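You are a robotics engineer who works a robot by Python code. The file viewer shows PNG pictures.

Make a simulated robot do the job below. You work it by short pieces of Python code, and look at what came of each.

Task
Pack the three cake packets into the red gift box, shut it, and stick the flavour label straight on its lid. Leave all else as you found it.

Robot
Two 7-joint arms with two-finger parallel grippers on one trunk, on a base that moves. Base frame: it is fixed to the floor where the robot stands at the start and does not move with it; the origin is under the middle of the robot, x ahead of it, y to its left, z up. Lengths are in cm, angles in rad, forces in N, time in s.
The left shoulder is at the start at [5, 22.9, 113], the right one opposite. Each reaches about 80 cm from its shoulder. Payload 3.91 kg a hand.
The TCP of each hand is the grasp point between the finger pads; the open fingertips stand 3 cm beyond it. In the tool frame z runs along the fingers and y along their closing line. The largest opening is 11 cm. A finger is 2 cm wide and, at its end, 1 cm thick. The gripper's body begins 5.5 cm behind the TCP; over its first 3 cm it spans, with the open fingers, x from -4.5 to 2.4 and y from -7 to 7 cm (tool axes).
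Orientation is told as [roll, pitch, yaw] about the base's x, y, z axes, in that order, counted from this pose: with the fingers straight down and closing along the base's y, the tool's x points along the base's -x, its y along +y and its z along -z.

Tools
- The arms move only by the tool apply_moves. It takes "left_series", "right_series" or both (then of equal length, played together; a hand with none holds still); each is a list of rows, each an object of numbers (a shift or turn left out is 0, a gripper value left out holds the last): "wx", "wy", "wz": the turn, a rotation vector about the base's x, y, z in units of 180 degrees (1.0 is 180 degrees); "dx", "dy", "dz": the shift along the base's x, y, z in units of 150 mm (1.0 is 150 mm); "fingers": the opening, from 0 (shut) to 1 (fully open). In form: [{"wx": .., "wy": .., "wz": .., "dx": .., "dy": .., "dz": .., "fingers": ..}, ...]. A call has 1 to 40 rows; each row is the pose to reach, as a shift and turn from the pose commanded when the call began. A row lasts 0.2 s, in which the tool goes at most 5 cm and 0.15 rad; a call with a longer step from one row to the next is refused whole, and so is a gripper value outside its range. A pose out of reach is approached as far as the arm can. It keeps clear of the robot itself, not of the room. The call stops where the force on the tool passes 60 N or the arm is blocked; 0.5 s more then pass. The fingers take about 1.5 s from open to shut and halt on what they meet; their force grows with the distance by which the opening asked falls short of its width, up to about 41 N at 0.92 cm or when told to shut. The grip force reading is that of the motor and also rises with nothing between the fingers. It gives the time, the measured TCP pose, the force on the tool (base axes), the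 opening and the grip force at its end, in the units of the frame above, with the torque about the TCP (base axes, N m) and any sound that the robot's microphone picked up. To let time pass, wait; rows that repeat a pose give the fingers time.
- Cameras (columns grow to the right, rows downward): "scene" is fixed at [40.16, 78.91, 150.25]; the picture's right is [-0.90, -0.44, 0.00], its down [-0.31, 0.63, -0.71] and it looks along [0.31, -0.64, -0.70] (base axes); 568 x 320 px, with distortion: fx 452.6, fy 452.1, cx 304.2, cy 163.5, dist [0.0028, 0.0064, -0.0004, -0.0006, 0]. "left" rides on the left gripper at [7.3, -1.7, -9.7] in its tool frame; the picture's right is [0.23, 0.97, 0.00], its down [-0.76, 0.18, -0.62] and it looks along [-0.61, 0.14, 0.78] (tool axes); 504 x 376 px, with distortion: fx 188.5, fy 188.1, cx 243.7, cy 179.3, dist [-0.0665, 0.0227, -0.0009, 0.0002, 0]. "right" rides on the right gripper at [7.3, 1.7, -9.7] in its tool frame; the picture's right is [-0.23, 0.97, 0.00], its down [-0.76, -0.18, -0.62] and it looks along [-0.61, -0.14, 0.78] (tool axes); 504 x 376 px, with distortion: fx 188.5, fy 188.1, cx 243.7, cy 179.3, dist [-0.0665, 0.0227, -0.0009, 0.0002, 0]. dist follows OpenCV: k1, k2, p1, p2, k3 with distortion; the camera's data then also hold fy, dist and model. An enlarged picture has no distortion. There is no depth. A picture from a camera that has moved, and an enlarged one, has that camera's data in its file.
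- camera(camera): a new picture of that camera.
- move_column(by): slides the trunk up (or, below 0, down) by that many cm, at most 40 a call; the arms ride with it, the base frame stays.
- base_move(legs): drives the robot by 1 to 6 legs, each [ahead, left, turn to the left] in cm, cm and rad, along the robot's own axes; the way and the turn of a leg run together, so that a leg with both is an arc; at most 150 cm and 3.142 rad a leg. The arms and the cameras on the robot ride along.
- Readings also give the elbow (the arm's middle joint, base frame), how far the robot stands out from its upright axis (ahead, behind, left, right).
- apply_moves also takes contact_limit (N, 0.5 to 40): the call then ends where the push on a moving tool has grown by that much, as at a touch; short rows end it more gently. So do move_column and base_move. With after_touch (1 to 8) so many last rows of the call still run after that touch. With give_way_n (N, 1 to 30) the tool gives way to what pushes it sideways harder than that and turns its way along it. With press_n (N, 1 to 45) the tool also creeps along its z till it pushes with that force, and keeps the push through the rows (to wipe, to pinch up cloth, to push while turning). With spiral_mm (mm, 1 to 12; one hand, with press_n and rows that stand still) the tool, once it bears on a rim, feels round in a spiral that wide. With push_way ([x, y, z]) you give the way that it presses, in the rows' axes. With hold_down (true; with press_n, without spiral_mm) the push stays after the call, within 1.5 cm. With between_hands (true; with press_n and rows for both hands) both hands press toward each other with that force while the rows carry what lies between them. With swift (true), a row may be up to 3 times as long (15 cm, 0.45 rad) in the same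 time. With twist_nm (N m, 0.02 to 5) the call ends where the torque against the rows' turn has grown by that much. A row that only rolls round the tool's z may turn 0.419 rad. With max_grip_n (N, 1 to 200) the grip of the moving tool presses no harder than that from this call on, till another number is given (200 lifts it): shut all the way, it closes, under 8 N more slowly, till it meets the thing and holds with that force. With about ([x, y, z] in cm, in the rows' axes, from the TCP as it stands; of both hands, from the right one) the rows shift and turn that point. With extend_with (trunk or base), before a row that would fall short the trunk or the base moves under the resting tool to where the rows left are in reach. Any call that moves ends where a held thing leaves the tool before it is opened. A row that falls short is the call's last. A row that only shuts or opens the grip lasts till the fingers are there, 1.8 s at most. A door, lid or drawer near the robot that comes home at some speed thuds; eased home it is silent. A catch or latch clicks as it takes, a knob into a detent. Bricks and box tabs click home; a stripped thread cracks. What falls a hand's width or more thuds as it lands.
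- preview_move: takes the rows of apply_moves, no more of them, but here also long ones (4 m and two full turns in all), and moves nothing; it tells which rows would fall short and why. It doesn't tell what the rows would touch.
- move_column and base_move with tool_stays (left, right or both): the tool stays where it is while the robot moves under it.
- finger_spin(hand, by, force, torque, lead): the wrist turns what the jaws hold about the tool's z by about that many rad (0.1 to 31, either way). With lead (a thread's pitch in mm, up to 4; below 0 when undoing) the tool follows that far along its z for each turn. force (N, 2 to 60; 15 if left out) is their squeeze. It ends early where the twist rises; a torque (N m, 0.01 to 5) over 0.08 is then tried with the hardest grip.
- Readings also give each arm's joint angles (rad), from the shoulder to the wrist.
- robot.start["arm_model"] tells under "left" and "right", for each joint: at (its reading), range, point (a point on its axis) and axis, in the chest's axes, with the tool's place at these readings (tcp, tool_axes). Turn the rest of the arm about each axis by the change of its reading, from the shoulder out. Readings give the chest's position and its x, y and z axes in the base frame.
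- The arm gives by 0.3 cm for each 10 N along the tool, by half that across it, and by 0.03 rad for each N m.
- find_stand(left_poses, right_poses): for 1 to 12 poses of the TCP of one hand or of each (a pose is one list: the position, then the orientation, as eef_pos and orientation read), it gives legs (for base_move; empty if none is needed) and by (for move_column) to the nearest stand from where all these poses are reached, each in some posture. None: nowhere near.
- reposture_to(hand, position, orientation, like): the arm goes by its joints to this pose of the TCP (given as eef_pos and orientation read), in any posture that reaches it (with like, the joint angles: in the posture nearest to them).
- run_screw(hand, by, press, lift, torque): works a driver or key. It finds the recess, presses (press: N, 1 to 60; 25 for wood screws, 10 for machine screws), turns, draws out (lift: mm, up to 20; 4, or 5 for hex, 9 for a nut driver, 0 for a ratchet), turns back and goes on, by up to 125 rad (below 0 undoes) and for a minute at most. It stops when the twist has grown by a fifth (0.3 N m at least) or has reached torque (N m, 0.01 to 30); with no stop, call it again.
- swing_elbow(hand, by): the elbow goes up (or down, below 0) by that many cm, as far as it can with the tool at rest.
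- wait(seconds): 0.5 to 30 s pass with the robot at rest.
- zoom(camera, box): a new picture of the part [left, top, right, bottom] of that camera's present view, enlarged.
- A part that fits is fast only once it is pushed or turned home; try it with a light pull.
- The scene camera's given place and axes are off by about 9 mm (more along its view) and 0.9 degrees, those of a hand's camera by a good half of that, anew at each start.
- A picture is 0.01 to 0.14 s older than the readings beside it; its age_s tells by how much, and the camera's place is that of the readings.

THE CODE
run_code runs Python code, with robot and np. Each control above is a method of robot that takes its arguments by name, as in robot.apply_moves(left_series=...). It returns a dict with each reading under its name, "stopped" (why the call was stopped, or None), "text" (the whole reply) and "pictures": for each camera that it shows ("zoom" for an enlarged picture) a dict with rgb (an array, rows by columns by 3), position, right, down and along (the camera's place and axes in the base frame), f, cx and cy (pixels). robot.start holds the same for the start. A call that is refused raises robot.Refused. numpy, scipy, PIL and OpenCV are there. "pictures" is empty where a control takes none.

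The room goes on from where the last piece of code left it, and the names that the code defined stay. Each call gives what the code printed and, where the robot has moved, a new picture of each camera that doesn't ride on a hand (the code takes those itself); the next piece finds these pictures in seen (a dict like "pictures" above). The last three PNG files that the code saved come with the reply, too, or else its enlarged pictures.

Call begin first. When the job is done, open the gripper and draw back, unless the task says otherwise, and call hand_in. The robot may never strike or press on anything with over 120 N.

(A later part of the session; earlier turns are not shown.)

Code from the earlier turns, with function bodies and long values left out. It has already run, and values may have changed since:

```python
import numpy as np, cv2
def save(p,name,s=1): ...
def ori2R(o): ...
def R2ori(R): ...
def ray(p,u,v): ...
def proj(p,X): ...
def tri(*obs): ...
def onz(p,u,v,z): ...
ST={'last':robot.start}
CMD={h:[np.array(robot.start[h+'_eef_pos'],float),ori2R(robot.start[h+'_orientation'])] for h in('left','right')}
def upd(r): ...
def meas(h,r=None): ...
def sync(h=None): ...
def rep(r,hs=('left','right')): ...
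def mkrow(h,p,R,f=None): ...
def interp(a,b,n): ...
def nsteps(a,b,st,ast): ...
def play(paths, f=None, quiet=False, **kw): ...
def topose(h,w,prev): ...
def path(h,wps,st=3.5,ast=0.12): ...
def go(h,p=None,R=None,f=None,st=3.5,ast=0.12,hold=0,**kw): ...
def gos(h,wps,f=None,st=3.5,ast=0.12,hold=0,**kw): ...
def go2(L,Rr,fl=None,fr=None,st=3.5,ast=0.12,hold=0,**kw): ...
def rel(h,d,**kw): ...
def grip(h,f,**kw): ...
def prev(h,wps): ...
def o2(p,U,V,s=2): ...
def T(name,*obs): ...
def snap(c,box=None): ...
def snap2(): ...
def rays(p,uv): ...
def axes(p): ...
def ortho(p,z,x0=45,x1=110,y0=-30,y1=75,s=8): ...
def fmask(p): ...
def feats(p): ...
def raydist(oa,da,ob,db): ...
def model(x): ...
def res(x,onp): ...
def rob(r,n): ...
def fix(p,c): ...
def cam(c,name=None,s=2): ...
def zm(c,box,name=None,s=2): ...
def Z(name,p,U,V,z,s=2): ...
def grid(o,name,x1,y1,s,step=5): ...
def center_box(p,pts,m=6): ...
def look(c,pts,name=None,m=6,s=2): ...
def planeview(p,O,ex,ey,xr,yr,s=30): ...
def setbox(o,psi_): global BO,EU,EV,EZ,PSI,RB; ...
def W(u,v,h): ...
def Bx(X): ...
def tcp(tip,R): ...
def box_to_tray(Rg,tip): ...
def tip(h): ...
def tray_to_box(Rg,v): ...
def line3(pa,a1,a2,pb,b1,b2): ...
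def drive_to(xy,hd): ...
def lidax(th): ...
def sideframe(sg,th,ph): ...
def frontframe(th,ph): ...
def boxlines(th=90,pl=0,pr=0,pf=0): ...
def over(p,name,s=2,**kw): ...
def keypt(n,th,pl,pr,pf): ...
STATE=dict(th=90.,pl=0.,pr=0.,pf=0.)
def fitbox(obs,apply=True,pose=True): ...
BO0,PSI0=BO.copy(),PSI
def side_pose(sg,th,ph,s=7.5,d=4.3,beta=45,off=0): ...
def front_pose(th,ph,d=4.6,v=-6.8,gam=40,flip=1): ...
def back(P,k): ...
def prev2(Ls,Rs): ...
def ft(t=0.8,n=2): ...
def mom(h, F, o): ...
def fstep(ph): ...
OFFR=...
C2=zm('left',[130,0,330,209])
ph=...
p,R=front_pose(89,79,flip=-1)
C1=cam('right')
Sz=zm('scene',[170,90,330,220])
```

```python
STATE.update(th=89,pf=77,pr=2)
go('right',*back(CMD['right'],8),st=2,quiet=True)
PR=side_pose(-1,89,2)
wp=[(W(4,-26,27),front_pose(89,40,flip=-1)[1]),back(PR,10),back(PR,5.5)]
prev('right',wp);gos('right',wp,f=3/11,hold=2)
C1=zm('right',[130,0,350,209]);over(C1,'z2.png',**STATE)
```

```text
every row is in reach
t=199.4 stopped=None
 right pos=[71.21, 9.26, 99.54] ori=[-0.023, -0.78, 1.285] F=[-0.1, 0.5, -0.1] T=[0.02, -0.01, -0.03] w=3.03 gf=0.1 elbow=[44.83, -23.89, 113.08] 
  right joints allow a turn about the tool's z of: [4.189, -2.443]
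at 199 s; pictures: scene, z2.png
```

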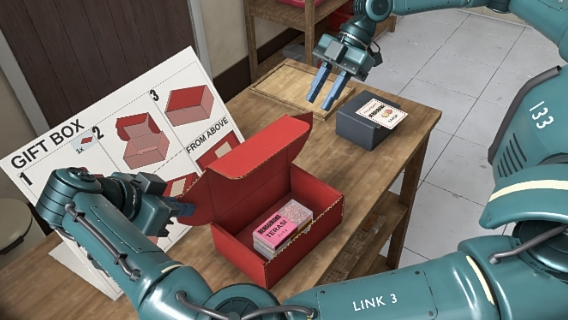

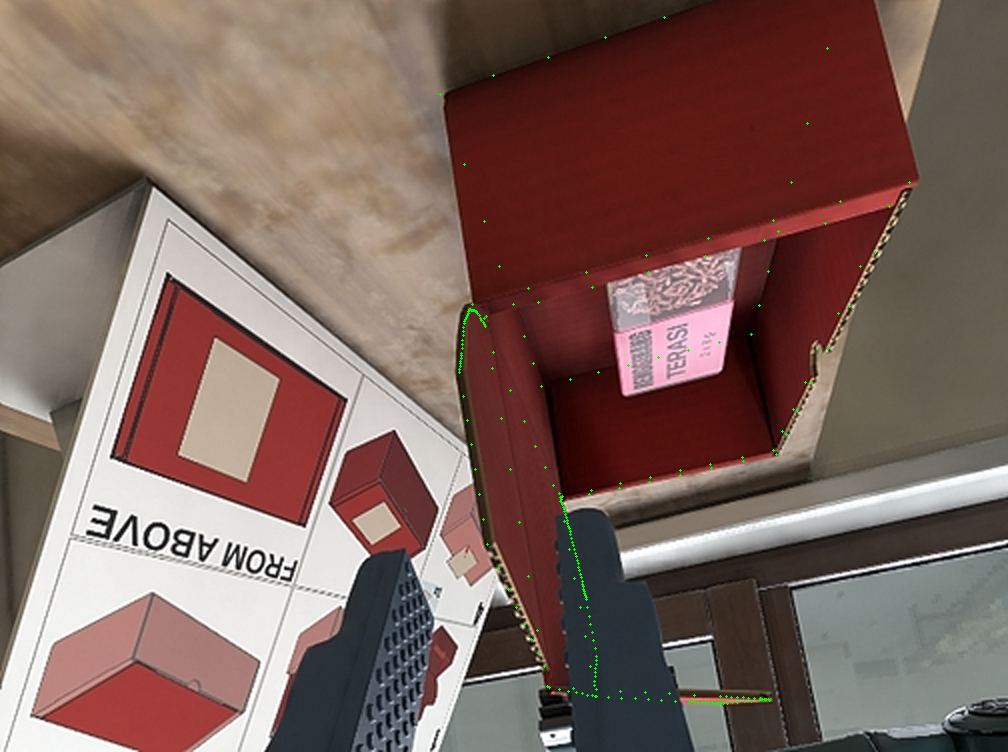

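```python
go('right',*PR,st=1.2,hold=2,contact_limit=4,quiet=True)
grip('right',0,max_grip_n=30,quiet=True)
def showF(tag,F): print(tag,'FL',F['left'][0]@RB,'FR',F['right'][0]@RB,'w',ST['last']['left_grip_width'],ST['last']['right_grip_width'])
showF('pinched',ft())
a0=(BO.copy(),PSI);Ls=[];Rs=[]
for k in np.linspace(0,1,11)[1:]:
    setbox(a0[0]+(BO0-a0[0])*k,a0[1]+(PSI0-a0[1])*k);Ls.append(side_pose(1,89,0));Rs.append(side_pose(-1,89,2))
play({'left':Ls+[Ls[-1]],'right':Rs+[Rs[-1]]},contact_limit=12)
showF('moved',ft())
over(zm('scene',[140,70,370,295]),'z1.png',**STATE)
```

```text
pinched FL [0.47 0.1  0.08] FR [-0.25 -0.26  0.01] w 0.18 0.21
t=207.9 stopped=None
 left pos=[79.26, 44.76, 95.54] ori=[0.02, -0.783, -1.705] F=[0.2, 3.0, 0.7] T=[0.0, 0.06, 0.03] w=0.18 gf=25.6 elbow=[52.35, 66.75, 108.67]
 right pos=[75.09, 12.73, 95.78] ori=[-0.02, -0.785, 1.432] F=[0.0, -2.9, -0.3] T=[-0.03, -0.01, 0.0] w=0.21 gf=25.5 elbow=[48.78, -18.95, 110.45] 
  left joints allow a turn about the tool's z of: [1.571, -4.538] | right joints allow a turn about the tool's z of: [4.363, -2.094]
moved FL [ 0.09  2.61 -0.13] FR [-0.3  -2.21 -0.14] w 0.18 0.21
at 209 s; pictures: scene, z1.png
```

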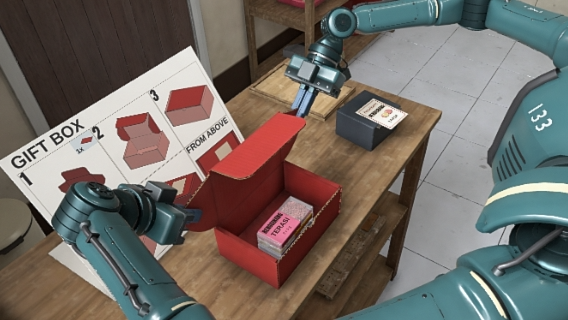

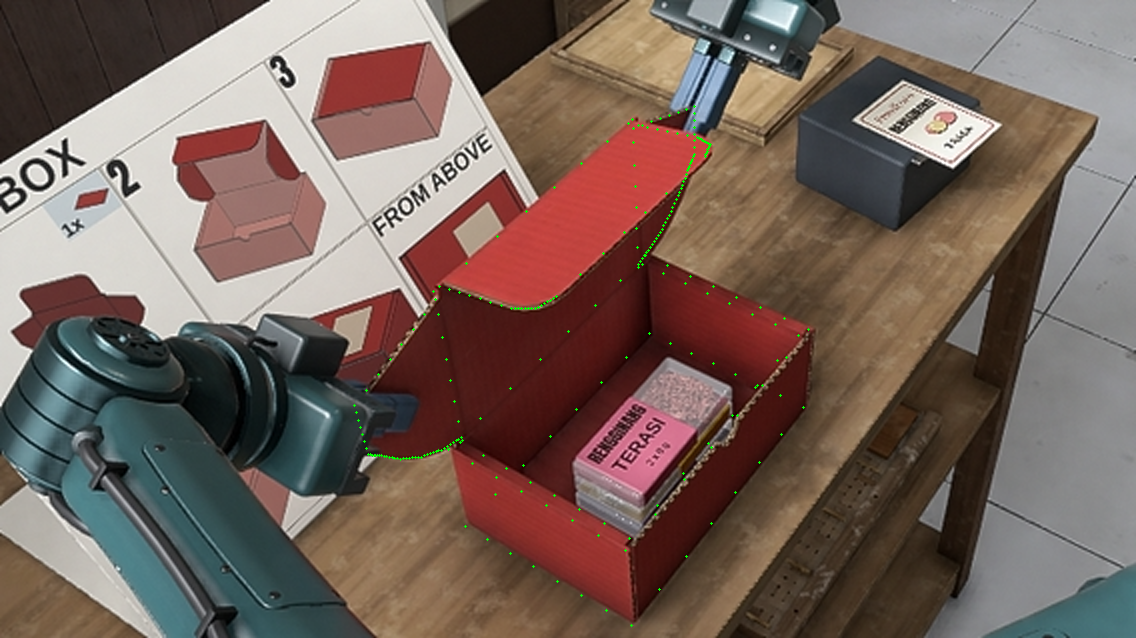

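```python
GO={'g':0.03,'z':0.0,'u':0.0}
def both(th,ph):
    out={}
    for h,sg in(('left',1),('right',-1)):
        p,R=side_pose(sg,th,ph);out[h]=(p+sg*GO['g']*EV+GO['z']*EZ+GO['u']*EU,R)
    return out
def sstep(th,ph):
    B=both(th,ph);r=go2(B['left'],B['right'],ast=0.06,st=1.5,quiet=True)
    F=ft(0.6,1);fl=F['left'][0]@RB;fr=F['right'][0]@RB
    sq=(fl[1]-fr[1])/2;fz=fl[2]+fr[2]
    print(th,ph,'FL',fl,'FR',fr,'ML',mom('left',F,sideframe(1,th,ph)[0]),'MR',mom('right',F,sideframe(-1,th,ph)[0]),'w',ST['last']['left_grip_width'],ST['last']['right_grip_width'],'g %.2f z %.2f'%(GO['g'],GO['z']))
    GO['g']+=np.clip(0.012*sq,-0.06,0.06)
    if fz>5:GO['z']+=0.05
    if fz<-1:GO['z']-=0.05
    return max(np.linalg.norm(fl),np.linalg.norm(fr))
for ph in(10,20,30,40,50,60):
    if sstep(89,ph)>10:break
STATE.update(pl=ph,pr=ph)
over(zm('scene',[140,70,370,295]),'z1.png',**STATE)
```

```text
89 10 FL [ 0.07  1.46 -0.07] FR [ 0.47 -1.27 -0.32] ML [-0.18  0.   -0.11] MR [0.07 0.01 0.05] w 0.18 0.21 g 0.03 z 0.00
89 20 FL [-0.18  0.45  0.05] FR [-0.02 -0.6  -0.26] ML [-0.09  0.07 -0.08] MR [ 0.15 -0.03  0.07] w 0.18 0.21 g 0.05 z 0.00
89 30 FL [-0.6  -1.5   0.04] FR [0.22 0.51 2.8 ] ML [ 0.1  -0.04 -0.12] MR [-0.25  0.11  0.09] w 0.18 0.22 g 0.05 z 0.00
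89 40 FL [0.47 0.21 0.  ] FR [-0.64 -1.03  3.99] ML [-0.08  0.06 -0.09] MR [-0.02  0.01  0.12] w 0.18 0.22 g 0.04 z 0.00
89 50 FL [ 0.83 -0.8   0.06] FR [ 0.41 -0.05  2.37] ML [ 0.05  0.13 -0.07] MR [ 0.01 -0.07  0.1 ] w 0.18 0.22 g 0.05 z 0.00
89 60 FL [-0.18 -0.01  0.25] FR [0.18 0.24 2.72] ML [-0.    0.03 -0.1 ] MR [-0.02  0.    0.09] w 0.18 0.22 g 0.04 z 0.00
at 219 s; pictures: scene, z1.png
```

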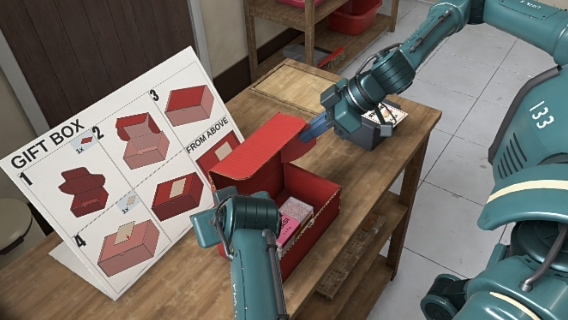

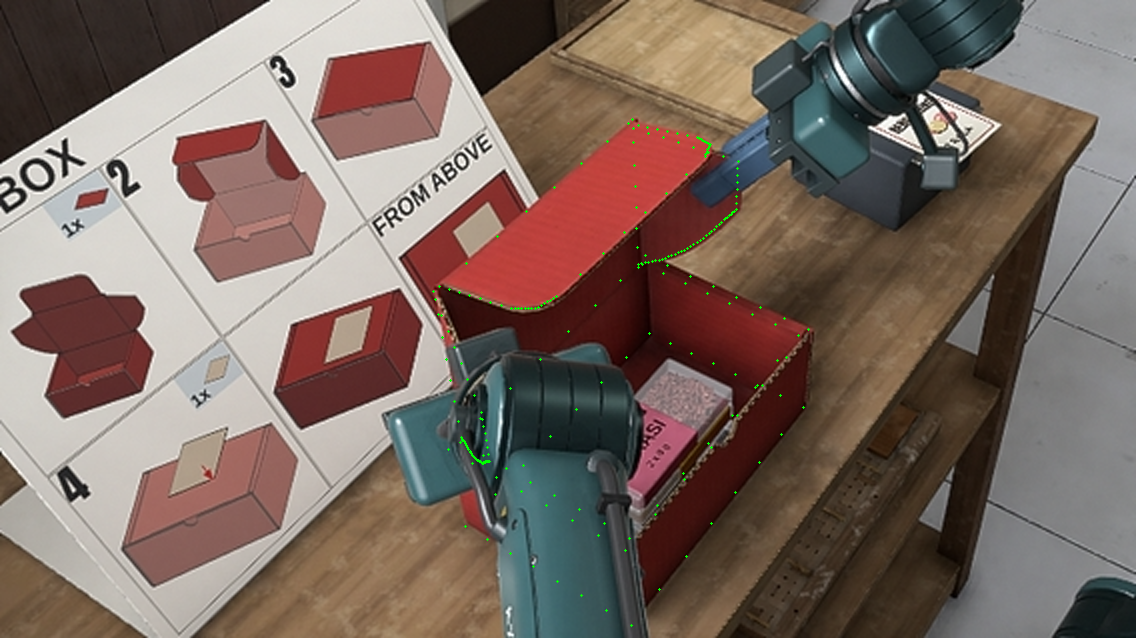

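```python
for ph in(70,80,88,95):
    if sstep(89,ph)>10:break
STATE.update(pl=ph,pr=ph)
rep(ST['last'])
C1=zm('right',[130,0,350,209]);over(C1,'z1.png',**STATE)
C2=zm('left',[130,0,350,209]);over(C2,'z2.png',**STATE)
```

```text
89 70 FL [-0.59 -0.93  1.66] FR [0.46 0.54 2.32] ML [ 0.09 -0.09 -0.08] MR [-0.1   0.04  0.04] w 0.18 0.22 g 0.04 z 0.00
89 80 FL [-0.04 -0.35  0.01] FR [-0.05  0.    2.32] ML [ 0.01 -0.02 -0.1 ] MR [ 0.02 -0.03  0.09] w 0.18 0.22 g 0.03 z 0.00
89 88 FL [ 0.22 -0.6  -0.02] FR [-0.34  0.43  0.43] ML [-0.03 -0.   -0.06] MR [-0.02  0.02  0.08] w 0.18 0.22 g 0.03 z 0.00
89 95 FL [-0.32 -1.42  0.21] FR [-0.47  1.34  0.66] ML [ 0.07 -0.   -0.04] MR [-0.15  0.03  0.03] w 0.18 0.22 g 0.02 z 0.00
t=226.0 stopped=None
 left pos=[72.03, 38.77, 95.36] ori=[-0.008, -0.807, -0.034] F=[-0.6, -0.8, 0.2] T=[-0.06, 0.02, -0.13] w=0.18 gf=25.0 elbow=[50.45, 68.41, 108.71]
 right pos=[69.61, 20.48, 95.62] ori=[0.004, -0.804, -0.209] F=[-1.3, 1.8, 0.7] T=[-0.02, 0.03, 0.12] w=0.22 gf=25.7 elbow=[54.67, -6.74, 110.85]
at 226 s; pictures: scene, z1.png, z2.png
```

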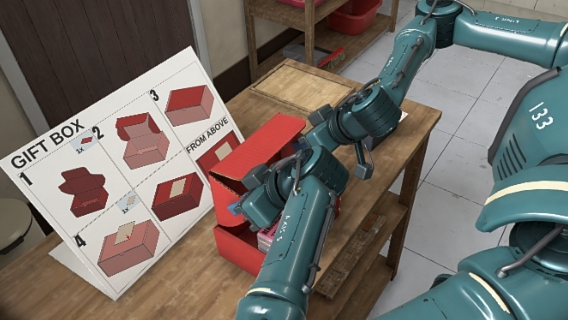

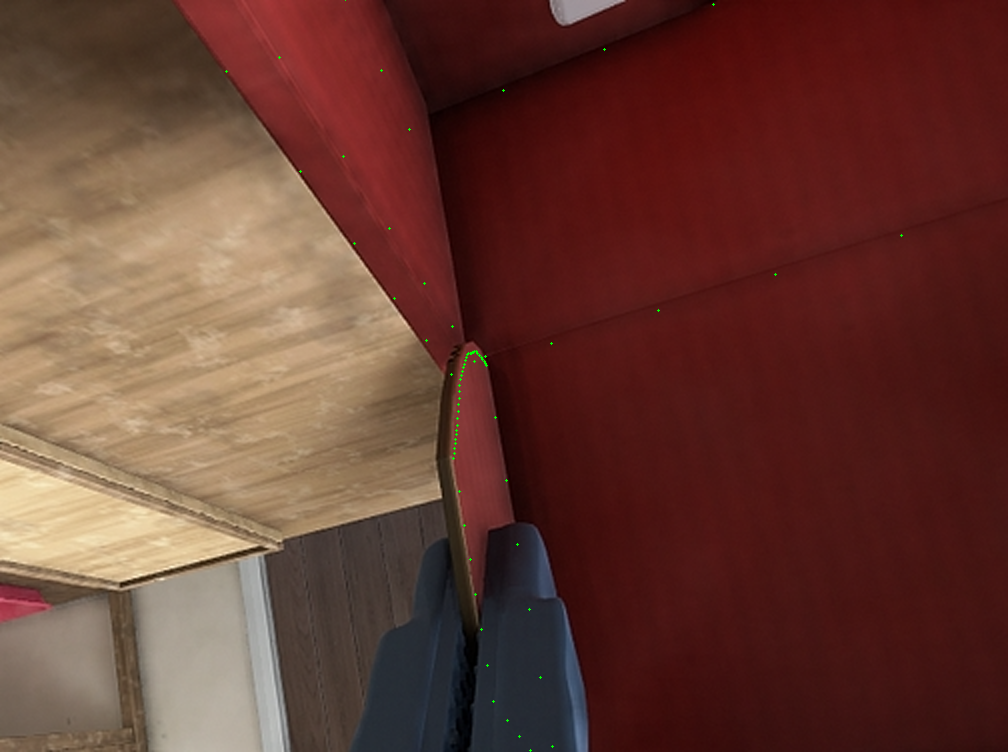

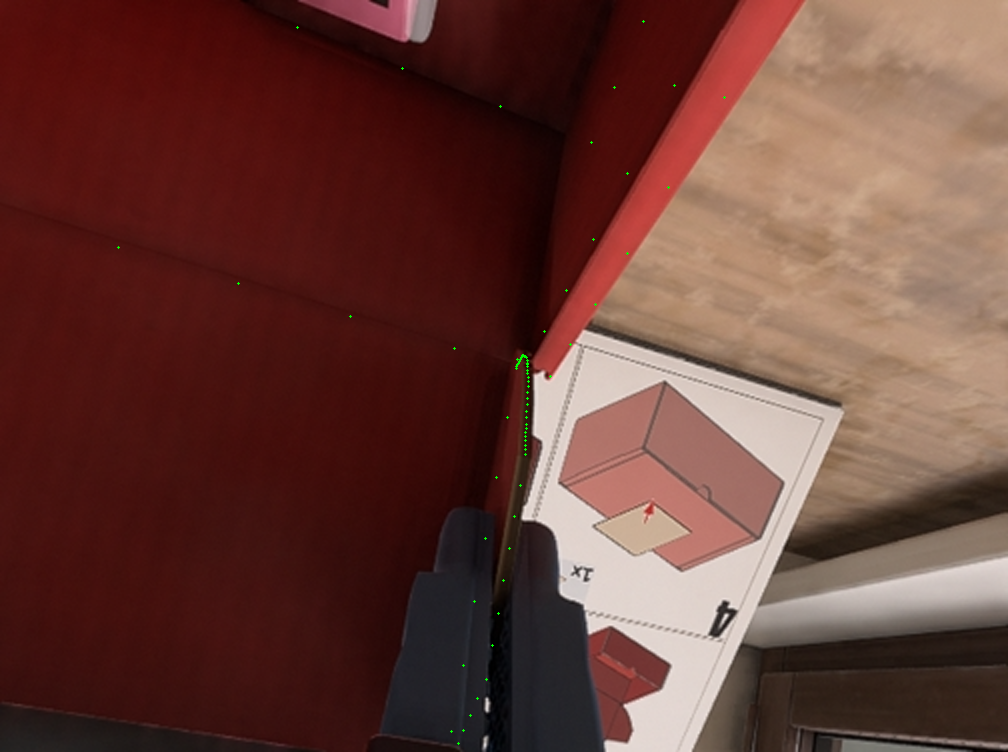

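```python
for th in(82,75,69,63,57):
    if sstep(th,95)>10:break
STATE.update(th=th)
C1=zm('right',[130,0,350,209]);over(C1,'z1.png',**STATE)
C2=zm('left',[130,0,350,209]);over(C2,'z2.png',**STATE)
```

```text
82 95 FL [-0.22  0.09  1.12] FR [ 1.68 -0.05  2.25] ML [-0.03 -0.11 -0.08] MR [-0.1   0.3   0.05] w 0.18 0.22 g 0.01 z 0.00
75 95 FL [ 0.16  0.5  -0.02] FR [ 0.69 -0.65  2.7 ] ML [-0.06 -0.06 -0.09] MR [0.02 0.24 0.09] w 0.18 0.22 g 0.01 z 0.00
69 95 FL [0.15 0.21 2.21] FR [ 0.49  0.34 -0.04] ML [-0.07  0.16 -0.04] MR [-0.17 -0.02 -0.05] w 0.18 0.22 g 0.02 z 0.00
63 95 FL [-0.14 -0.15  1.39] FR [ 1.08 -0.78  1.64] ML [-0.   -0.03 -0.09] MR [0.01 0.24 0.07] w 0.18 0.21 g 0.02 z 0.00
57 95 FL [-0.84 -0.69  0.04] FR [2.13 0.82 3.13] ML [ 0.06 -0.16 -0.03] MR [-0.13  0.34 -0.06] w 0.18 0.22 g 0.02 z 0.00
at 233 s; pictures: scene, z1.png, z2.png
```

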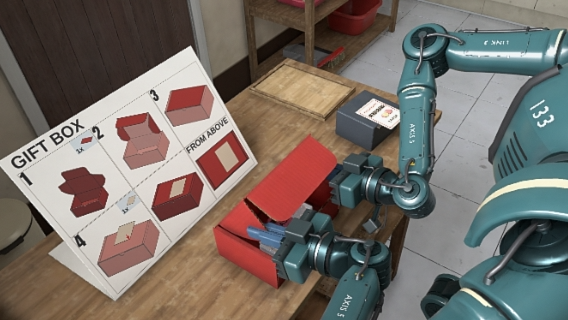

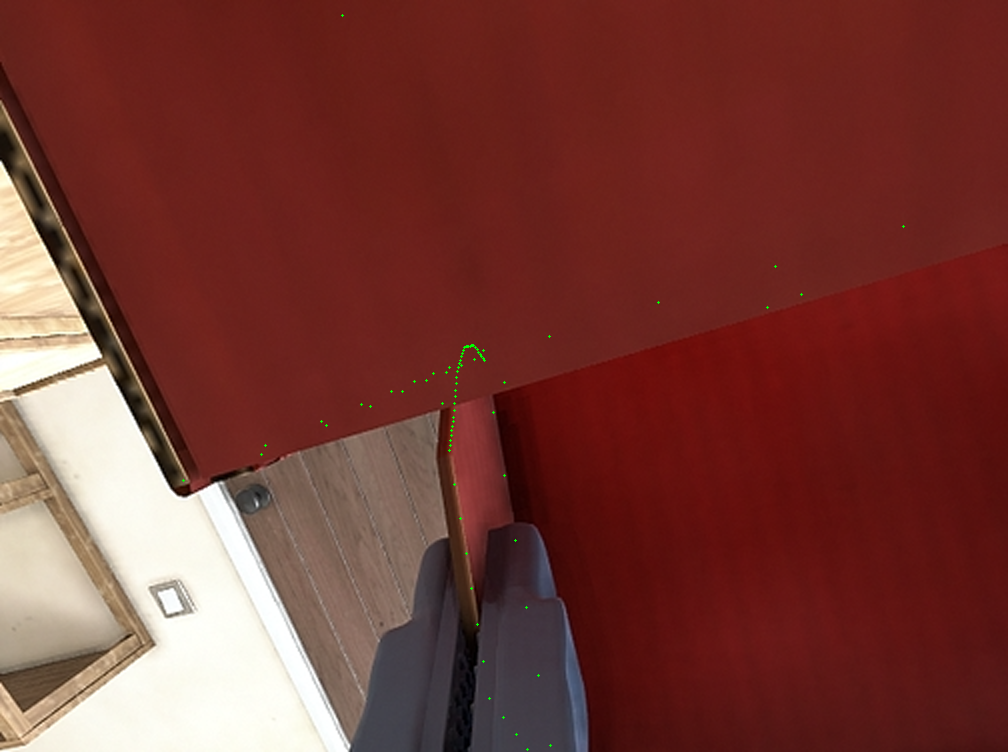

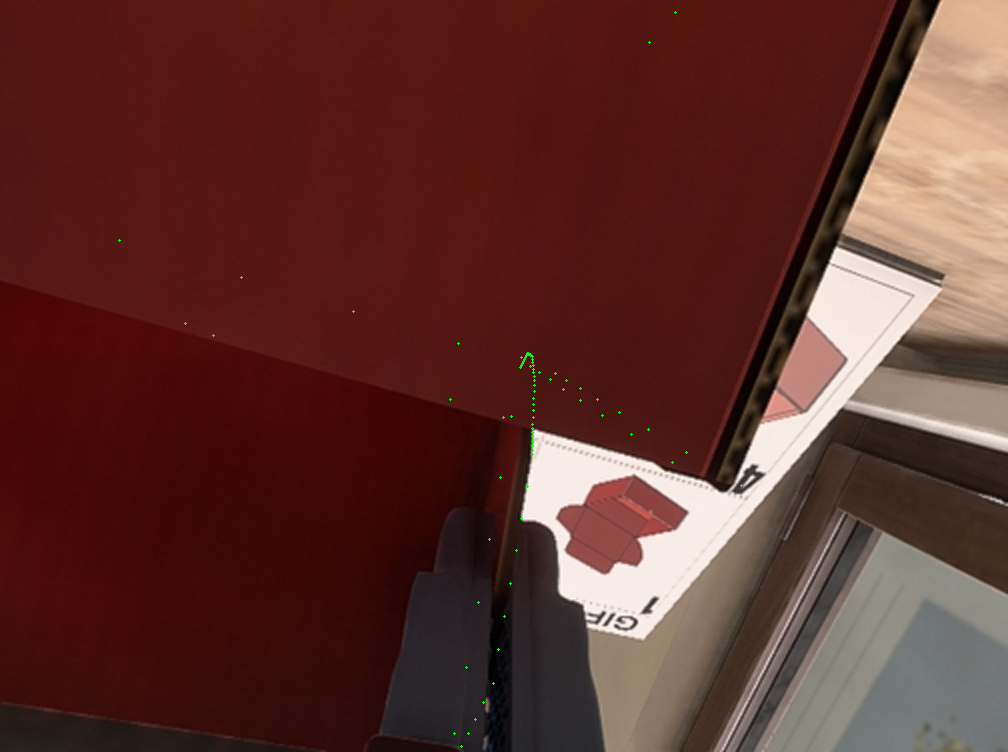

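```python
for th in(52,48,44):
    p,R=both(th,95)['left'];print('cam',Bx(p+R@[7.3,-1.7,-9.7]),'tip',Bx(p+3*R[:,2]))
    if sstep(th,95)>8:break
STATE.update(th=th)
rep(ST['last'])
over(zm('scene',[190,150,380,300]),'z1.png',**STATE)
```

```text
cam [-7.58  6.41  5.75] tip [ 5.76  9.34 11.32]
52 95 FL [-0.11  0.3   1.6 ] FR [ 0.35 -0.21  2.41] ML [-0.08  0.04 -0.08] MR [-0.11  0.1  -0.01] w 0.18 0.22 g 0.01 z 0.00
cam [-7.37  6.41  4.27] tip [ 5.55  9.34 10.76]
48 95 FL [1.23 0.13 2.83] FR [0.5  0.2  0.04] ML [ 0.02  0.27 -0.06] MR [-0.12 -0.07 -0.01] w 0.18 0.22 g 0.01 z 0.00
cam [-7.05  6.41  2.8 ] tip [ 5.38  9.34 10.18]
44 95 FL [-0.06 -0.28  0.1 ] FR [0.99 0.64 1.6 ] ML [ 0.03  0.   -0.01] MR [-0.09  0.15 -0.04] w 0.18 0.22 g 0.01 z 0.00
t=237.9 stopped=None
 left pos=[67.21, 39.26, 88.03] ori=[-1.849, -1.506, 1.786] F=[0.5, -0.4, 0.2] T=[0.02, -0.01, -0.04] w=0.18 gf=24.9 elbow=[46.19, 68.0, 99.74]
 right pos=[64.9, 20.98, 88.26] ori=[1.805, -1.51, -1.985] F=[0.4, -0.2, 1.5] T=[-0.09, -0.04, 0.04] w=0.22 gf=25.4 elbow=[51.68, -3.01, 99.4]
at 238 s; pictures: scene, z1.png
```

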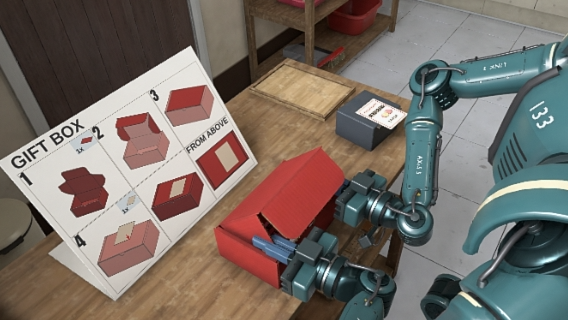

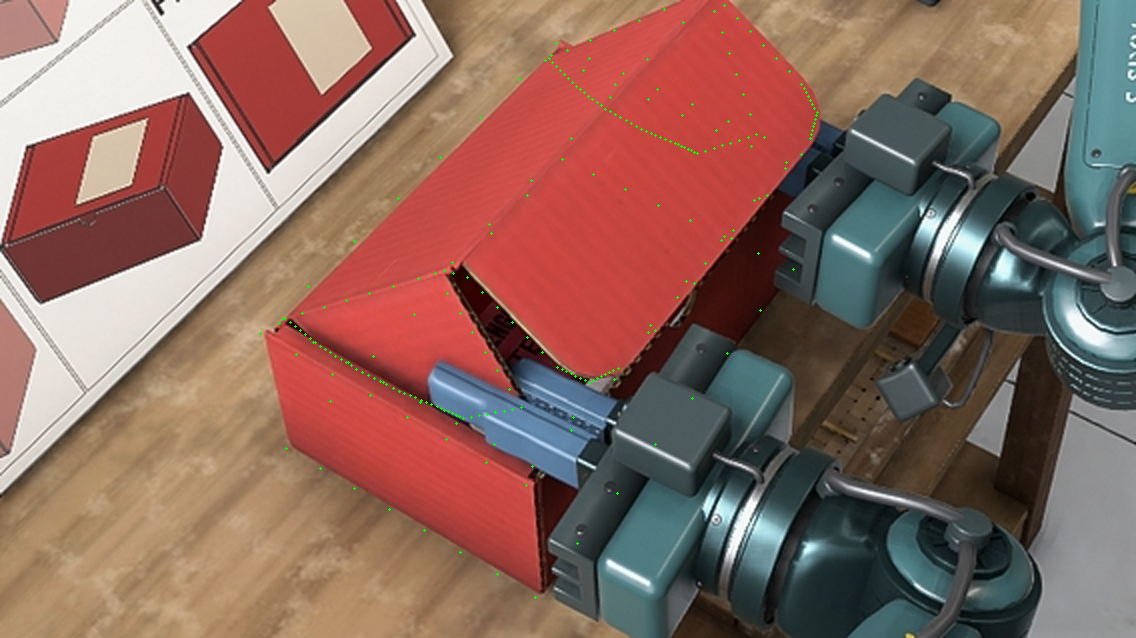

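```python
def wedge(th,ph,L1=4.0,L2=4.6,v=-1.0,eA=0.0,eB=0.0):
    a,n=lidax(th);o,d,m=frontframe(th,ph);t=0.15
    A=o-L1*a-(t+eA)*n;B=o+L2*d-(t+eB)*m
    w=np.linalg.norm(A-B);y=(B-A)/w          # tool y points to the robot, x to -v
    x=np.array([0,-1.,0]);z=np.cross(x,y)
    R=RB@np.stack([x,y,z],1);c=(A+B)/2+[0,v,0]
    return tcp(W(*c),R),R,w
P=wedge(44,77,eA=0.6,eB=0.8);print(P[0],R2ori(P[1]),P[2])
grip('right',1.6/11,quiet=True)
go('right',*back(CMD['right'],8),st=1.5,quiet=True,contact_limit=6)
Rn=CMD['right'][1]
wp=[(CMD['right'][0]+10*EZ-4*EV,Rn),(W(-6,-16,28),[0,-0.6,PSI+0.6]),(W(0,-6,29),P[1]),back(P,6)]
prev('right',wp+[P[:2]]+[wedge(*q)[:2] for q in((44,110),(35,110),(25,110))])
over(zm('scene',[190,150,380,300]),'z1.png',**STATE)
```

```text
[67.42 28.92 96.41] [0.07 0.   1.45] 7.791726990006781
right hand would fall short: row 1, 2, 3, 4, 5, 6, 7, 8 (row 1: the arm would meet the robot's body; short by 2.8 cm and 0.0 rad; another posture of the arm reaches the last pose; with extend_with the robot looks for a place from which the rows are in reach)
at 242 s; pictures: scene, z1.png
```

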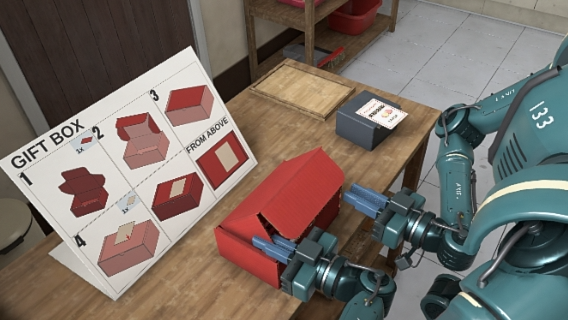

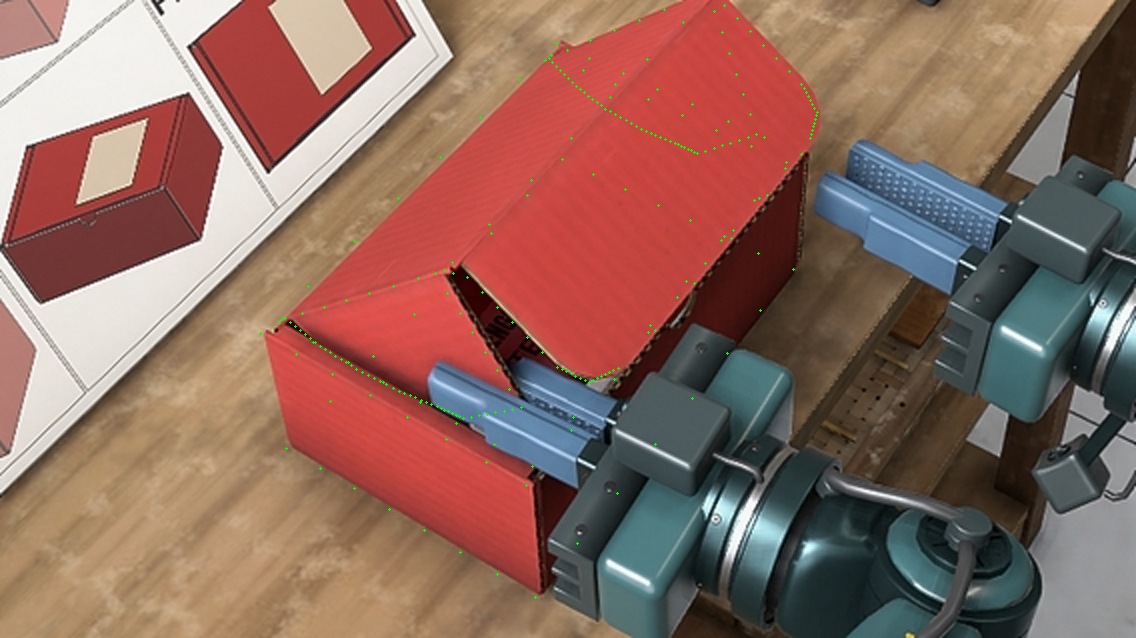

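```python
def tp(uvh,o):
    R=o if np.shape(o)==(3,3) else ori2R(o);return tcp(W(*uvh),R),R
wp=[tp((-2.5,-15,11.5),[0,-1.35,PSI]),tp((1,-19,15),[0,-0.9,PSI+0.2]),tp((2,-18,23),[0,-0.4,PSI+0.8]),tp((2,-6,24),P[1]),back(P,6)]
prev('right',wp+[P[:2]]+[wedge(*q)[:2] for q in((44,110),(35,110),(25,110))])
```

```text
every row is in reach
at 242 s; pictures: scene
```

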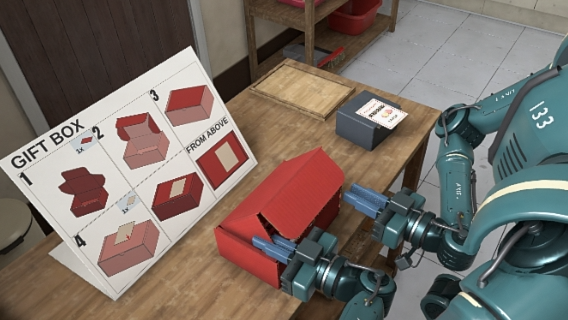

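```python
gos('right',wp[:3],quiet=True)
gos('right',wp[3:],f=P[2]/11,hold=2)
C1=cam('right');over(C1,'z2.png',**STATE)
C3=zm('right',[150,60,350,209]);over(C3,'z3.png',**STATE)
over(zm('scene',[190,120,380,300]),'z1.png',**STATE)
```

```text
t=248.0 stopped=None
 right pos=[67.68, 28.98, 102.41] ori=[0.071, 0.006, 1.449] F=[-0.5, 0.2, 0.5] T=[0.0, -0.02, -0.04] w=7.75 gf=0.1 elbow=[55.2, 2.69, 117.49] 
  right joints allow a turn about the tool's z of: [3.316, -2.618]
at 248 s; pictures: scene, z2.png, z3.png, z1.png
```

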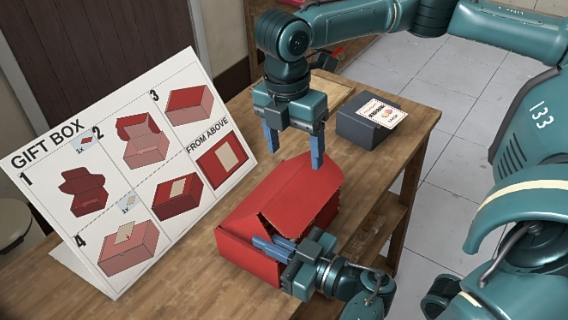

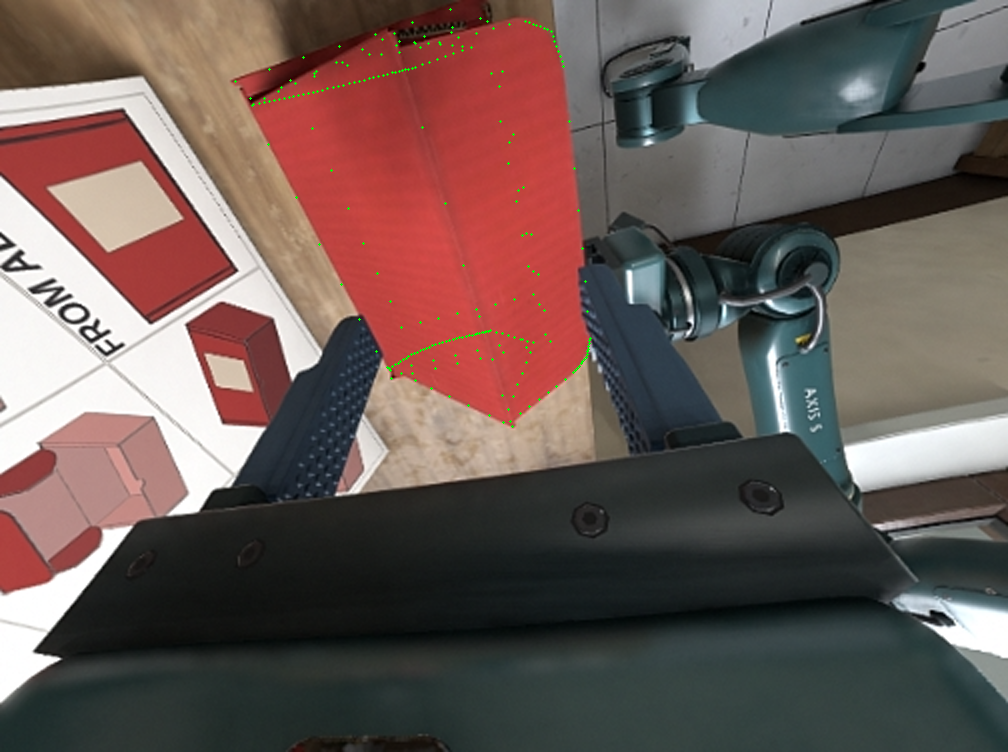

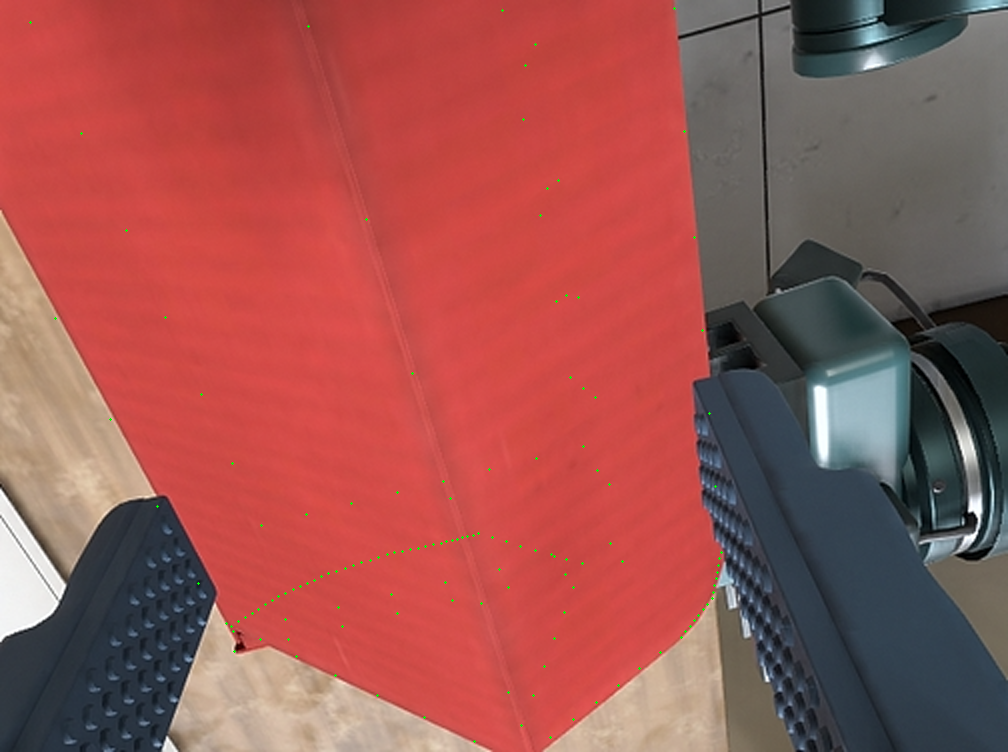

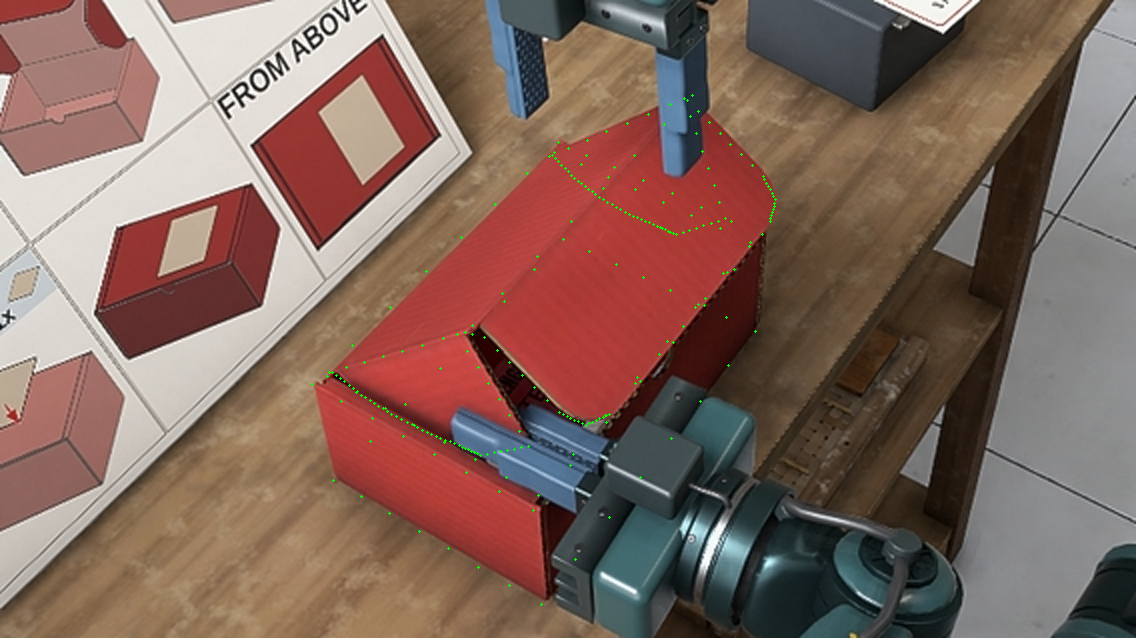

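```python
P=wedge(44,77,eA=0.1,eB=0.25)
go('right',*back(P,2),f=P[2]/11,st=1.5,hold=3,quiet=True)
go('right',P[0],P[1],st=0.5,contact_limit=4,hold=1)
showF('wedge',ft())
grip('left',1.7/11,quiet=True)
showF('released',ft())
go('left',*back(CMD['left'],7.5),st=1.2,quiet=True,contact_limit=6)
showF('out',ft())
C1=cam('right');over(C1,'z2.png',**STATE)
over(zm('scene',[190,150,380,300]),'z1.png',**STATE)
```

```text
t=250.8 stopped=None
 right pos=[67.23, 28.95, 96.15] ori=[0.06, 0.0, 1.449] F=[1.0, 0.3, 2.3] T=[-0.04, -0.06, 0.03] w=7.18 gf=0.1 elbow=[55.17, 1.7, 114.3] 
  right joints allow a turn about the tool's z of: [3.316, -2.618]
wedge FL [-0.09 -0.08 -0.03] FR [0.42 0.05 1.9 ] w 0.18 7.18
released FL [0.15 0.49 0.18] FR [ 0.66 -0.06  1.47] w 1.72 7.18
out FL [ 0.22 -0.07 -0.04] FR [ 0.44 -0.01  1.19] w 1.72 7.18
at 260 s; pictures: scene, z2.png, z1.png
```

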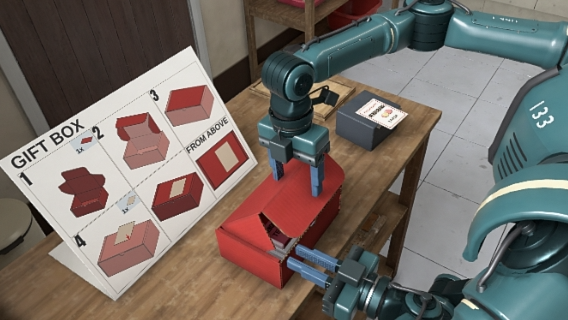

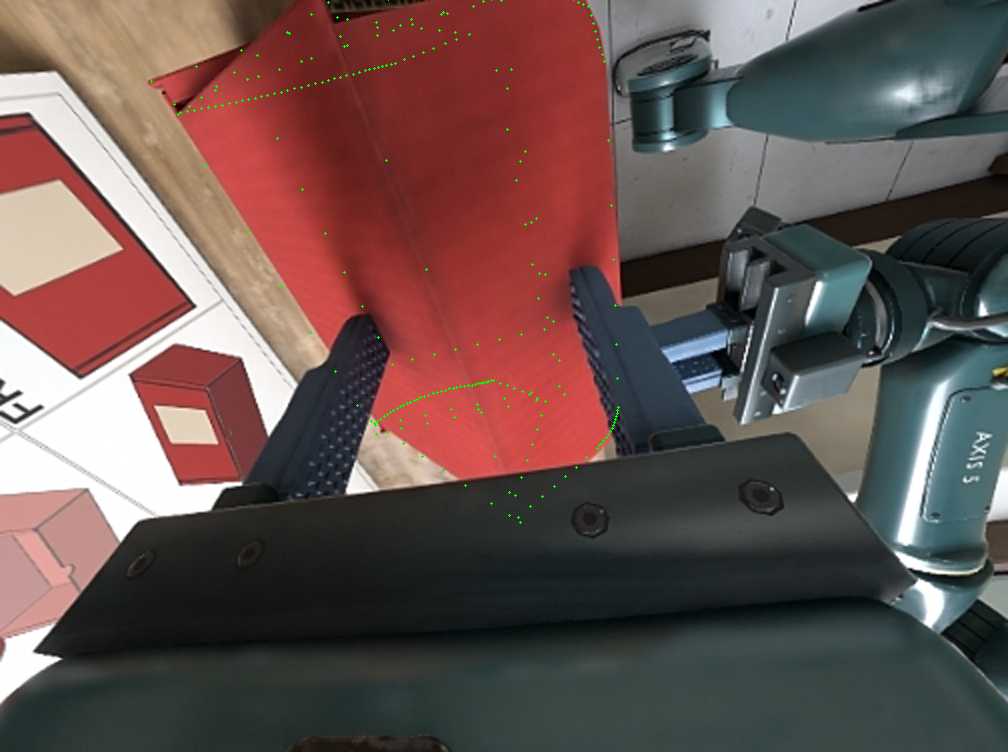

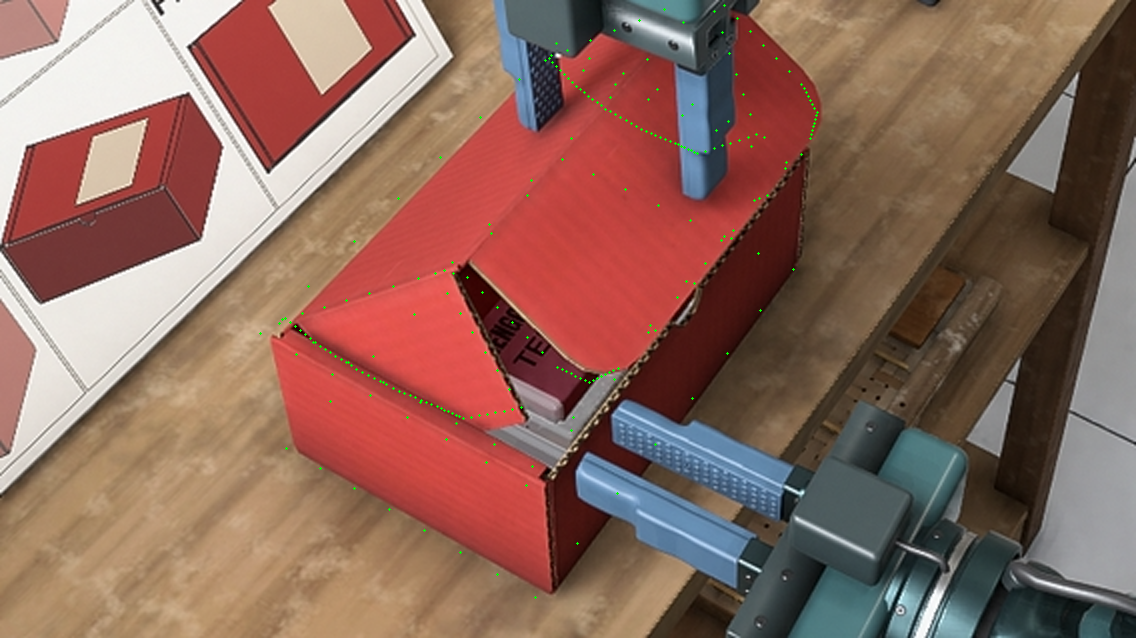

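```python
wp=[tp((-3,15,11.5),[0,-1.35,PSI]),tp((-1,18,14),[0,-0.9,PSI-0.4]),tp((0,17,14),[0,-0.6,PSI-1.1]),tp((1.5,16.5,12.5),[0,-0.7,PSI-np.pi/2])]
prev('left',wp)
gos('left',wp[:2],quiet=True);gos('left',wp[2:],f=1,hold=3)
C2=zm('left',[130,30,370,209]);over(C2,'z2.png',**STATE)
```

```text
left hand would fall short: row 2, 3 (row 2: joint 4 at its end (1 is at the shoulder); short by 6.0 cm and 0.593 rad; another posture of the arm reaches the last pose; with extend_with the robot looks for a place from which the rows are in reach)
  ! left off target by [-3.11 -3.6  -4.09] 0.5949688302073648
  ! left off target by [-7.26 -2.32 -2.89] 1.6096721730388621
t=262.2 stopped=None
 left pos=[60.28, 46.17, 89.9] ori=[0.059, -1.316, -0.234] F=[-1.1, 0.0, 0.0] T=[0.0, 0.01, 0.03] w=10.49 gf=1.3 elbow=[37.79, 75.29, 109.36] 
  left hand out of reach, approached as far as the arm can: row 1 (row 1: joint 4 at its end (1 is at the shoulder); short by 0.4 cm and 0.052 rad) | left joints allow a turn about the tool's z of: [4.887, -1.047]
at 262 s; pictures: scene, z2.png
```

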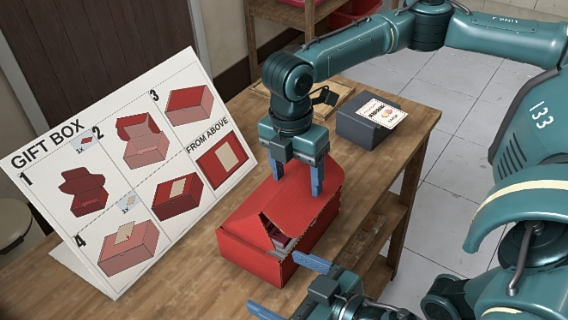

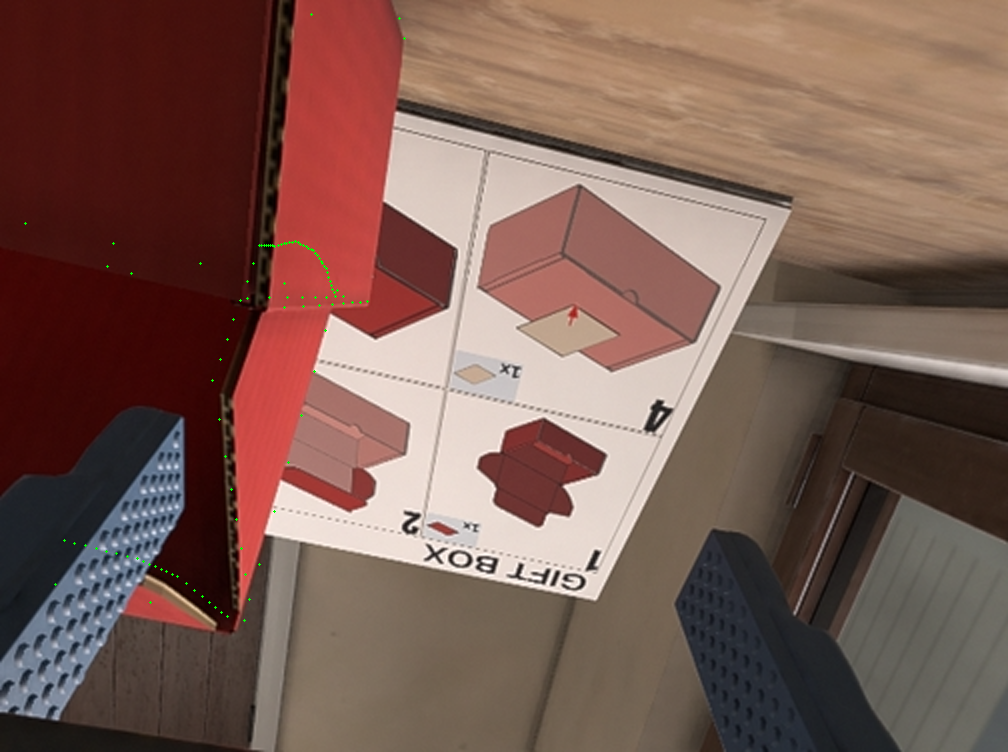

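```python
_play=play
class Short(Exception): pass
def play(paths,f=None,quiet=False,**kw):
    r=_play(paths,f,quiet,**kw)
    if 'out of reach' in r['text']: 
        raise Short([l for l in r['text'].split('\n') if 'out of reach' in l])
    return r
grip('left',2/11,quiet=True)
print(Bx(tip('left')))
wp=[tp((2,18,11.5),[0,-1.3,PSI-0.1]),tp((9,19,12),[0,-1.15,PSI-0.3]),tp((7,19,13),[0,-0.8,PSI-0.9]),tp((1.5,16.5,12.5),[0,-0.7,PSI-np.pi/2])]
prev('left',wp)
```

```text
[-2.51 15.08 11.16]
every row is in reach
at 265 s; pictures: scene
```

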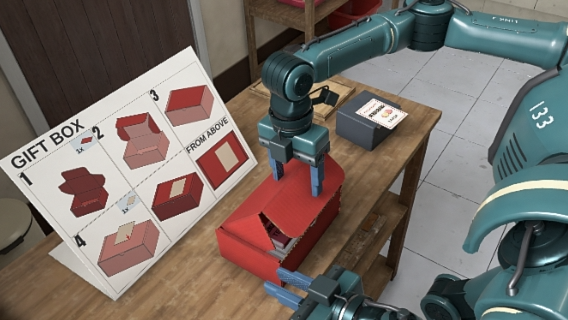

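```python
for w in wp:
    r=go('left',*w,quiet=True);print(Bx(r['left_elbow']),r['left_ft_force'],r['stands out'])
grip('left',8/11,quiet=True)
C2=zm('left',[130,30,370,209]);over(C2,'z2.png',**STATE)
```

```text
[-32.61  41.85  33.31] [0.9, 0.6, -0.2] [50.3, 29.5, 60.0, 29.5]
[-31.91  41.69  33.73] [-1.3, -0.1, 0.4] [50.3, 29.5, 59.9, 29.5]
[-30.4   41.76  34.69] [0.6, 0.1, -0.3] [50.3, 29.5, 59.4, 29.5]
[-26.67  40.79  34.64] [-0.5, 0.3, -1.3] [50.3, 29.5, 58.5, 29.5]
at 272 s; pictures: scene, z2.png
```

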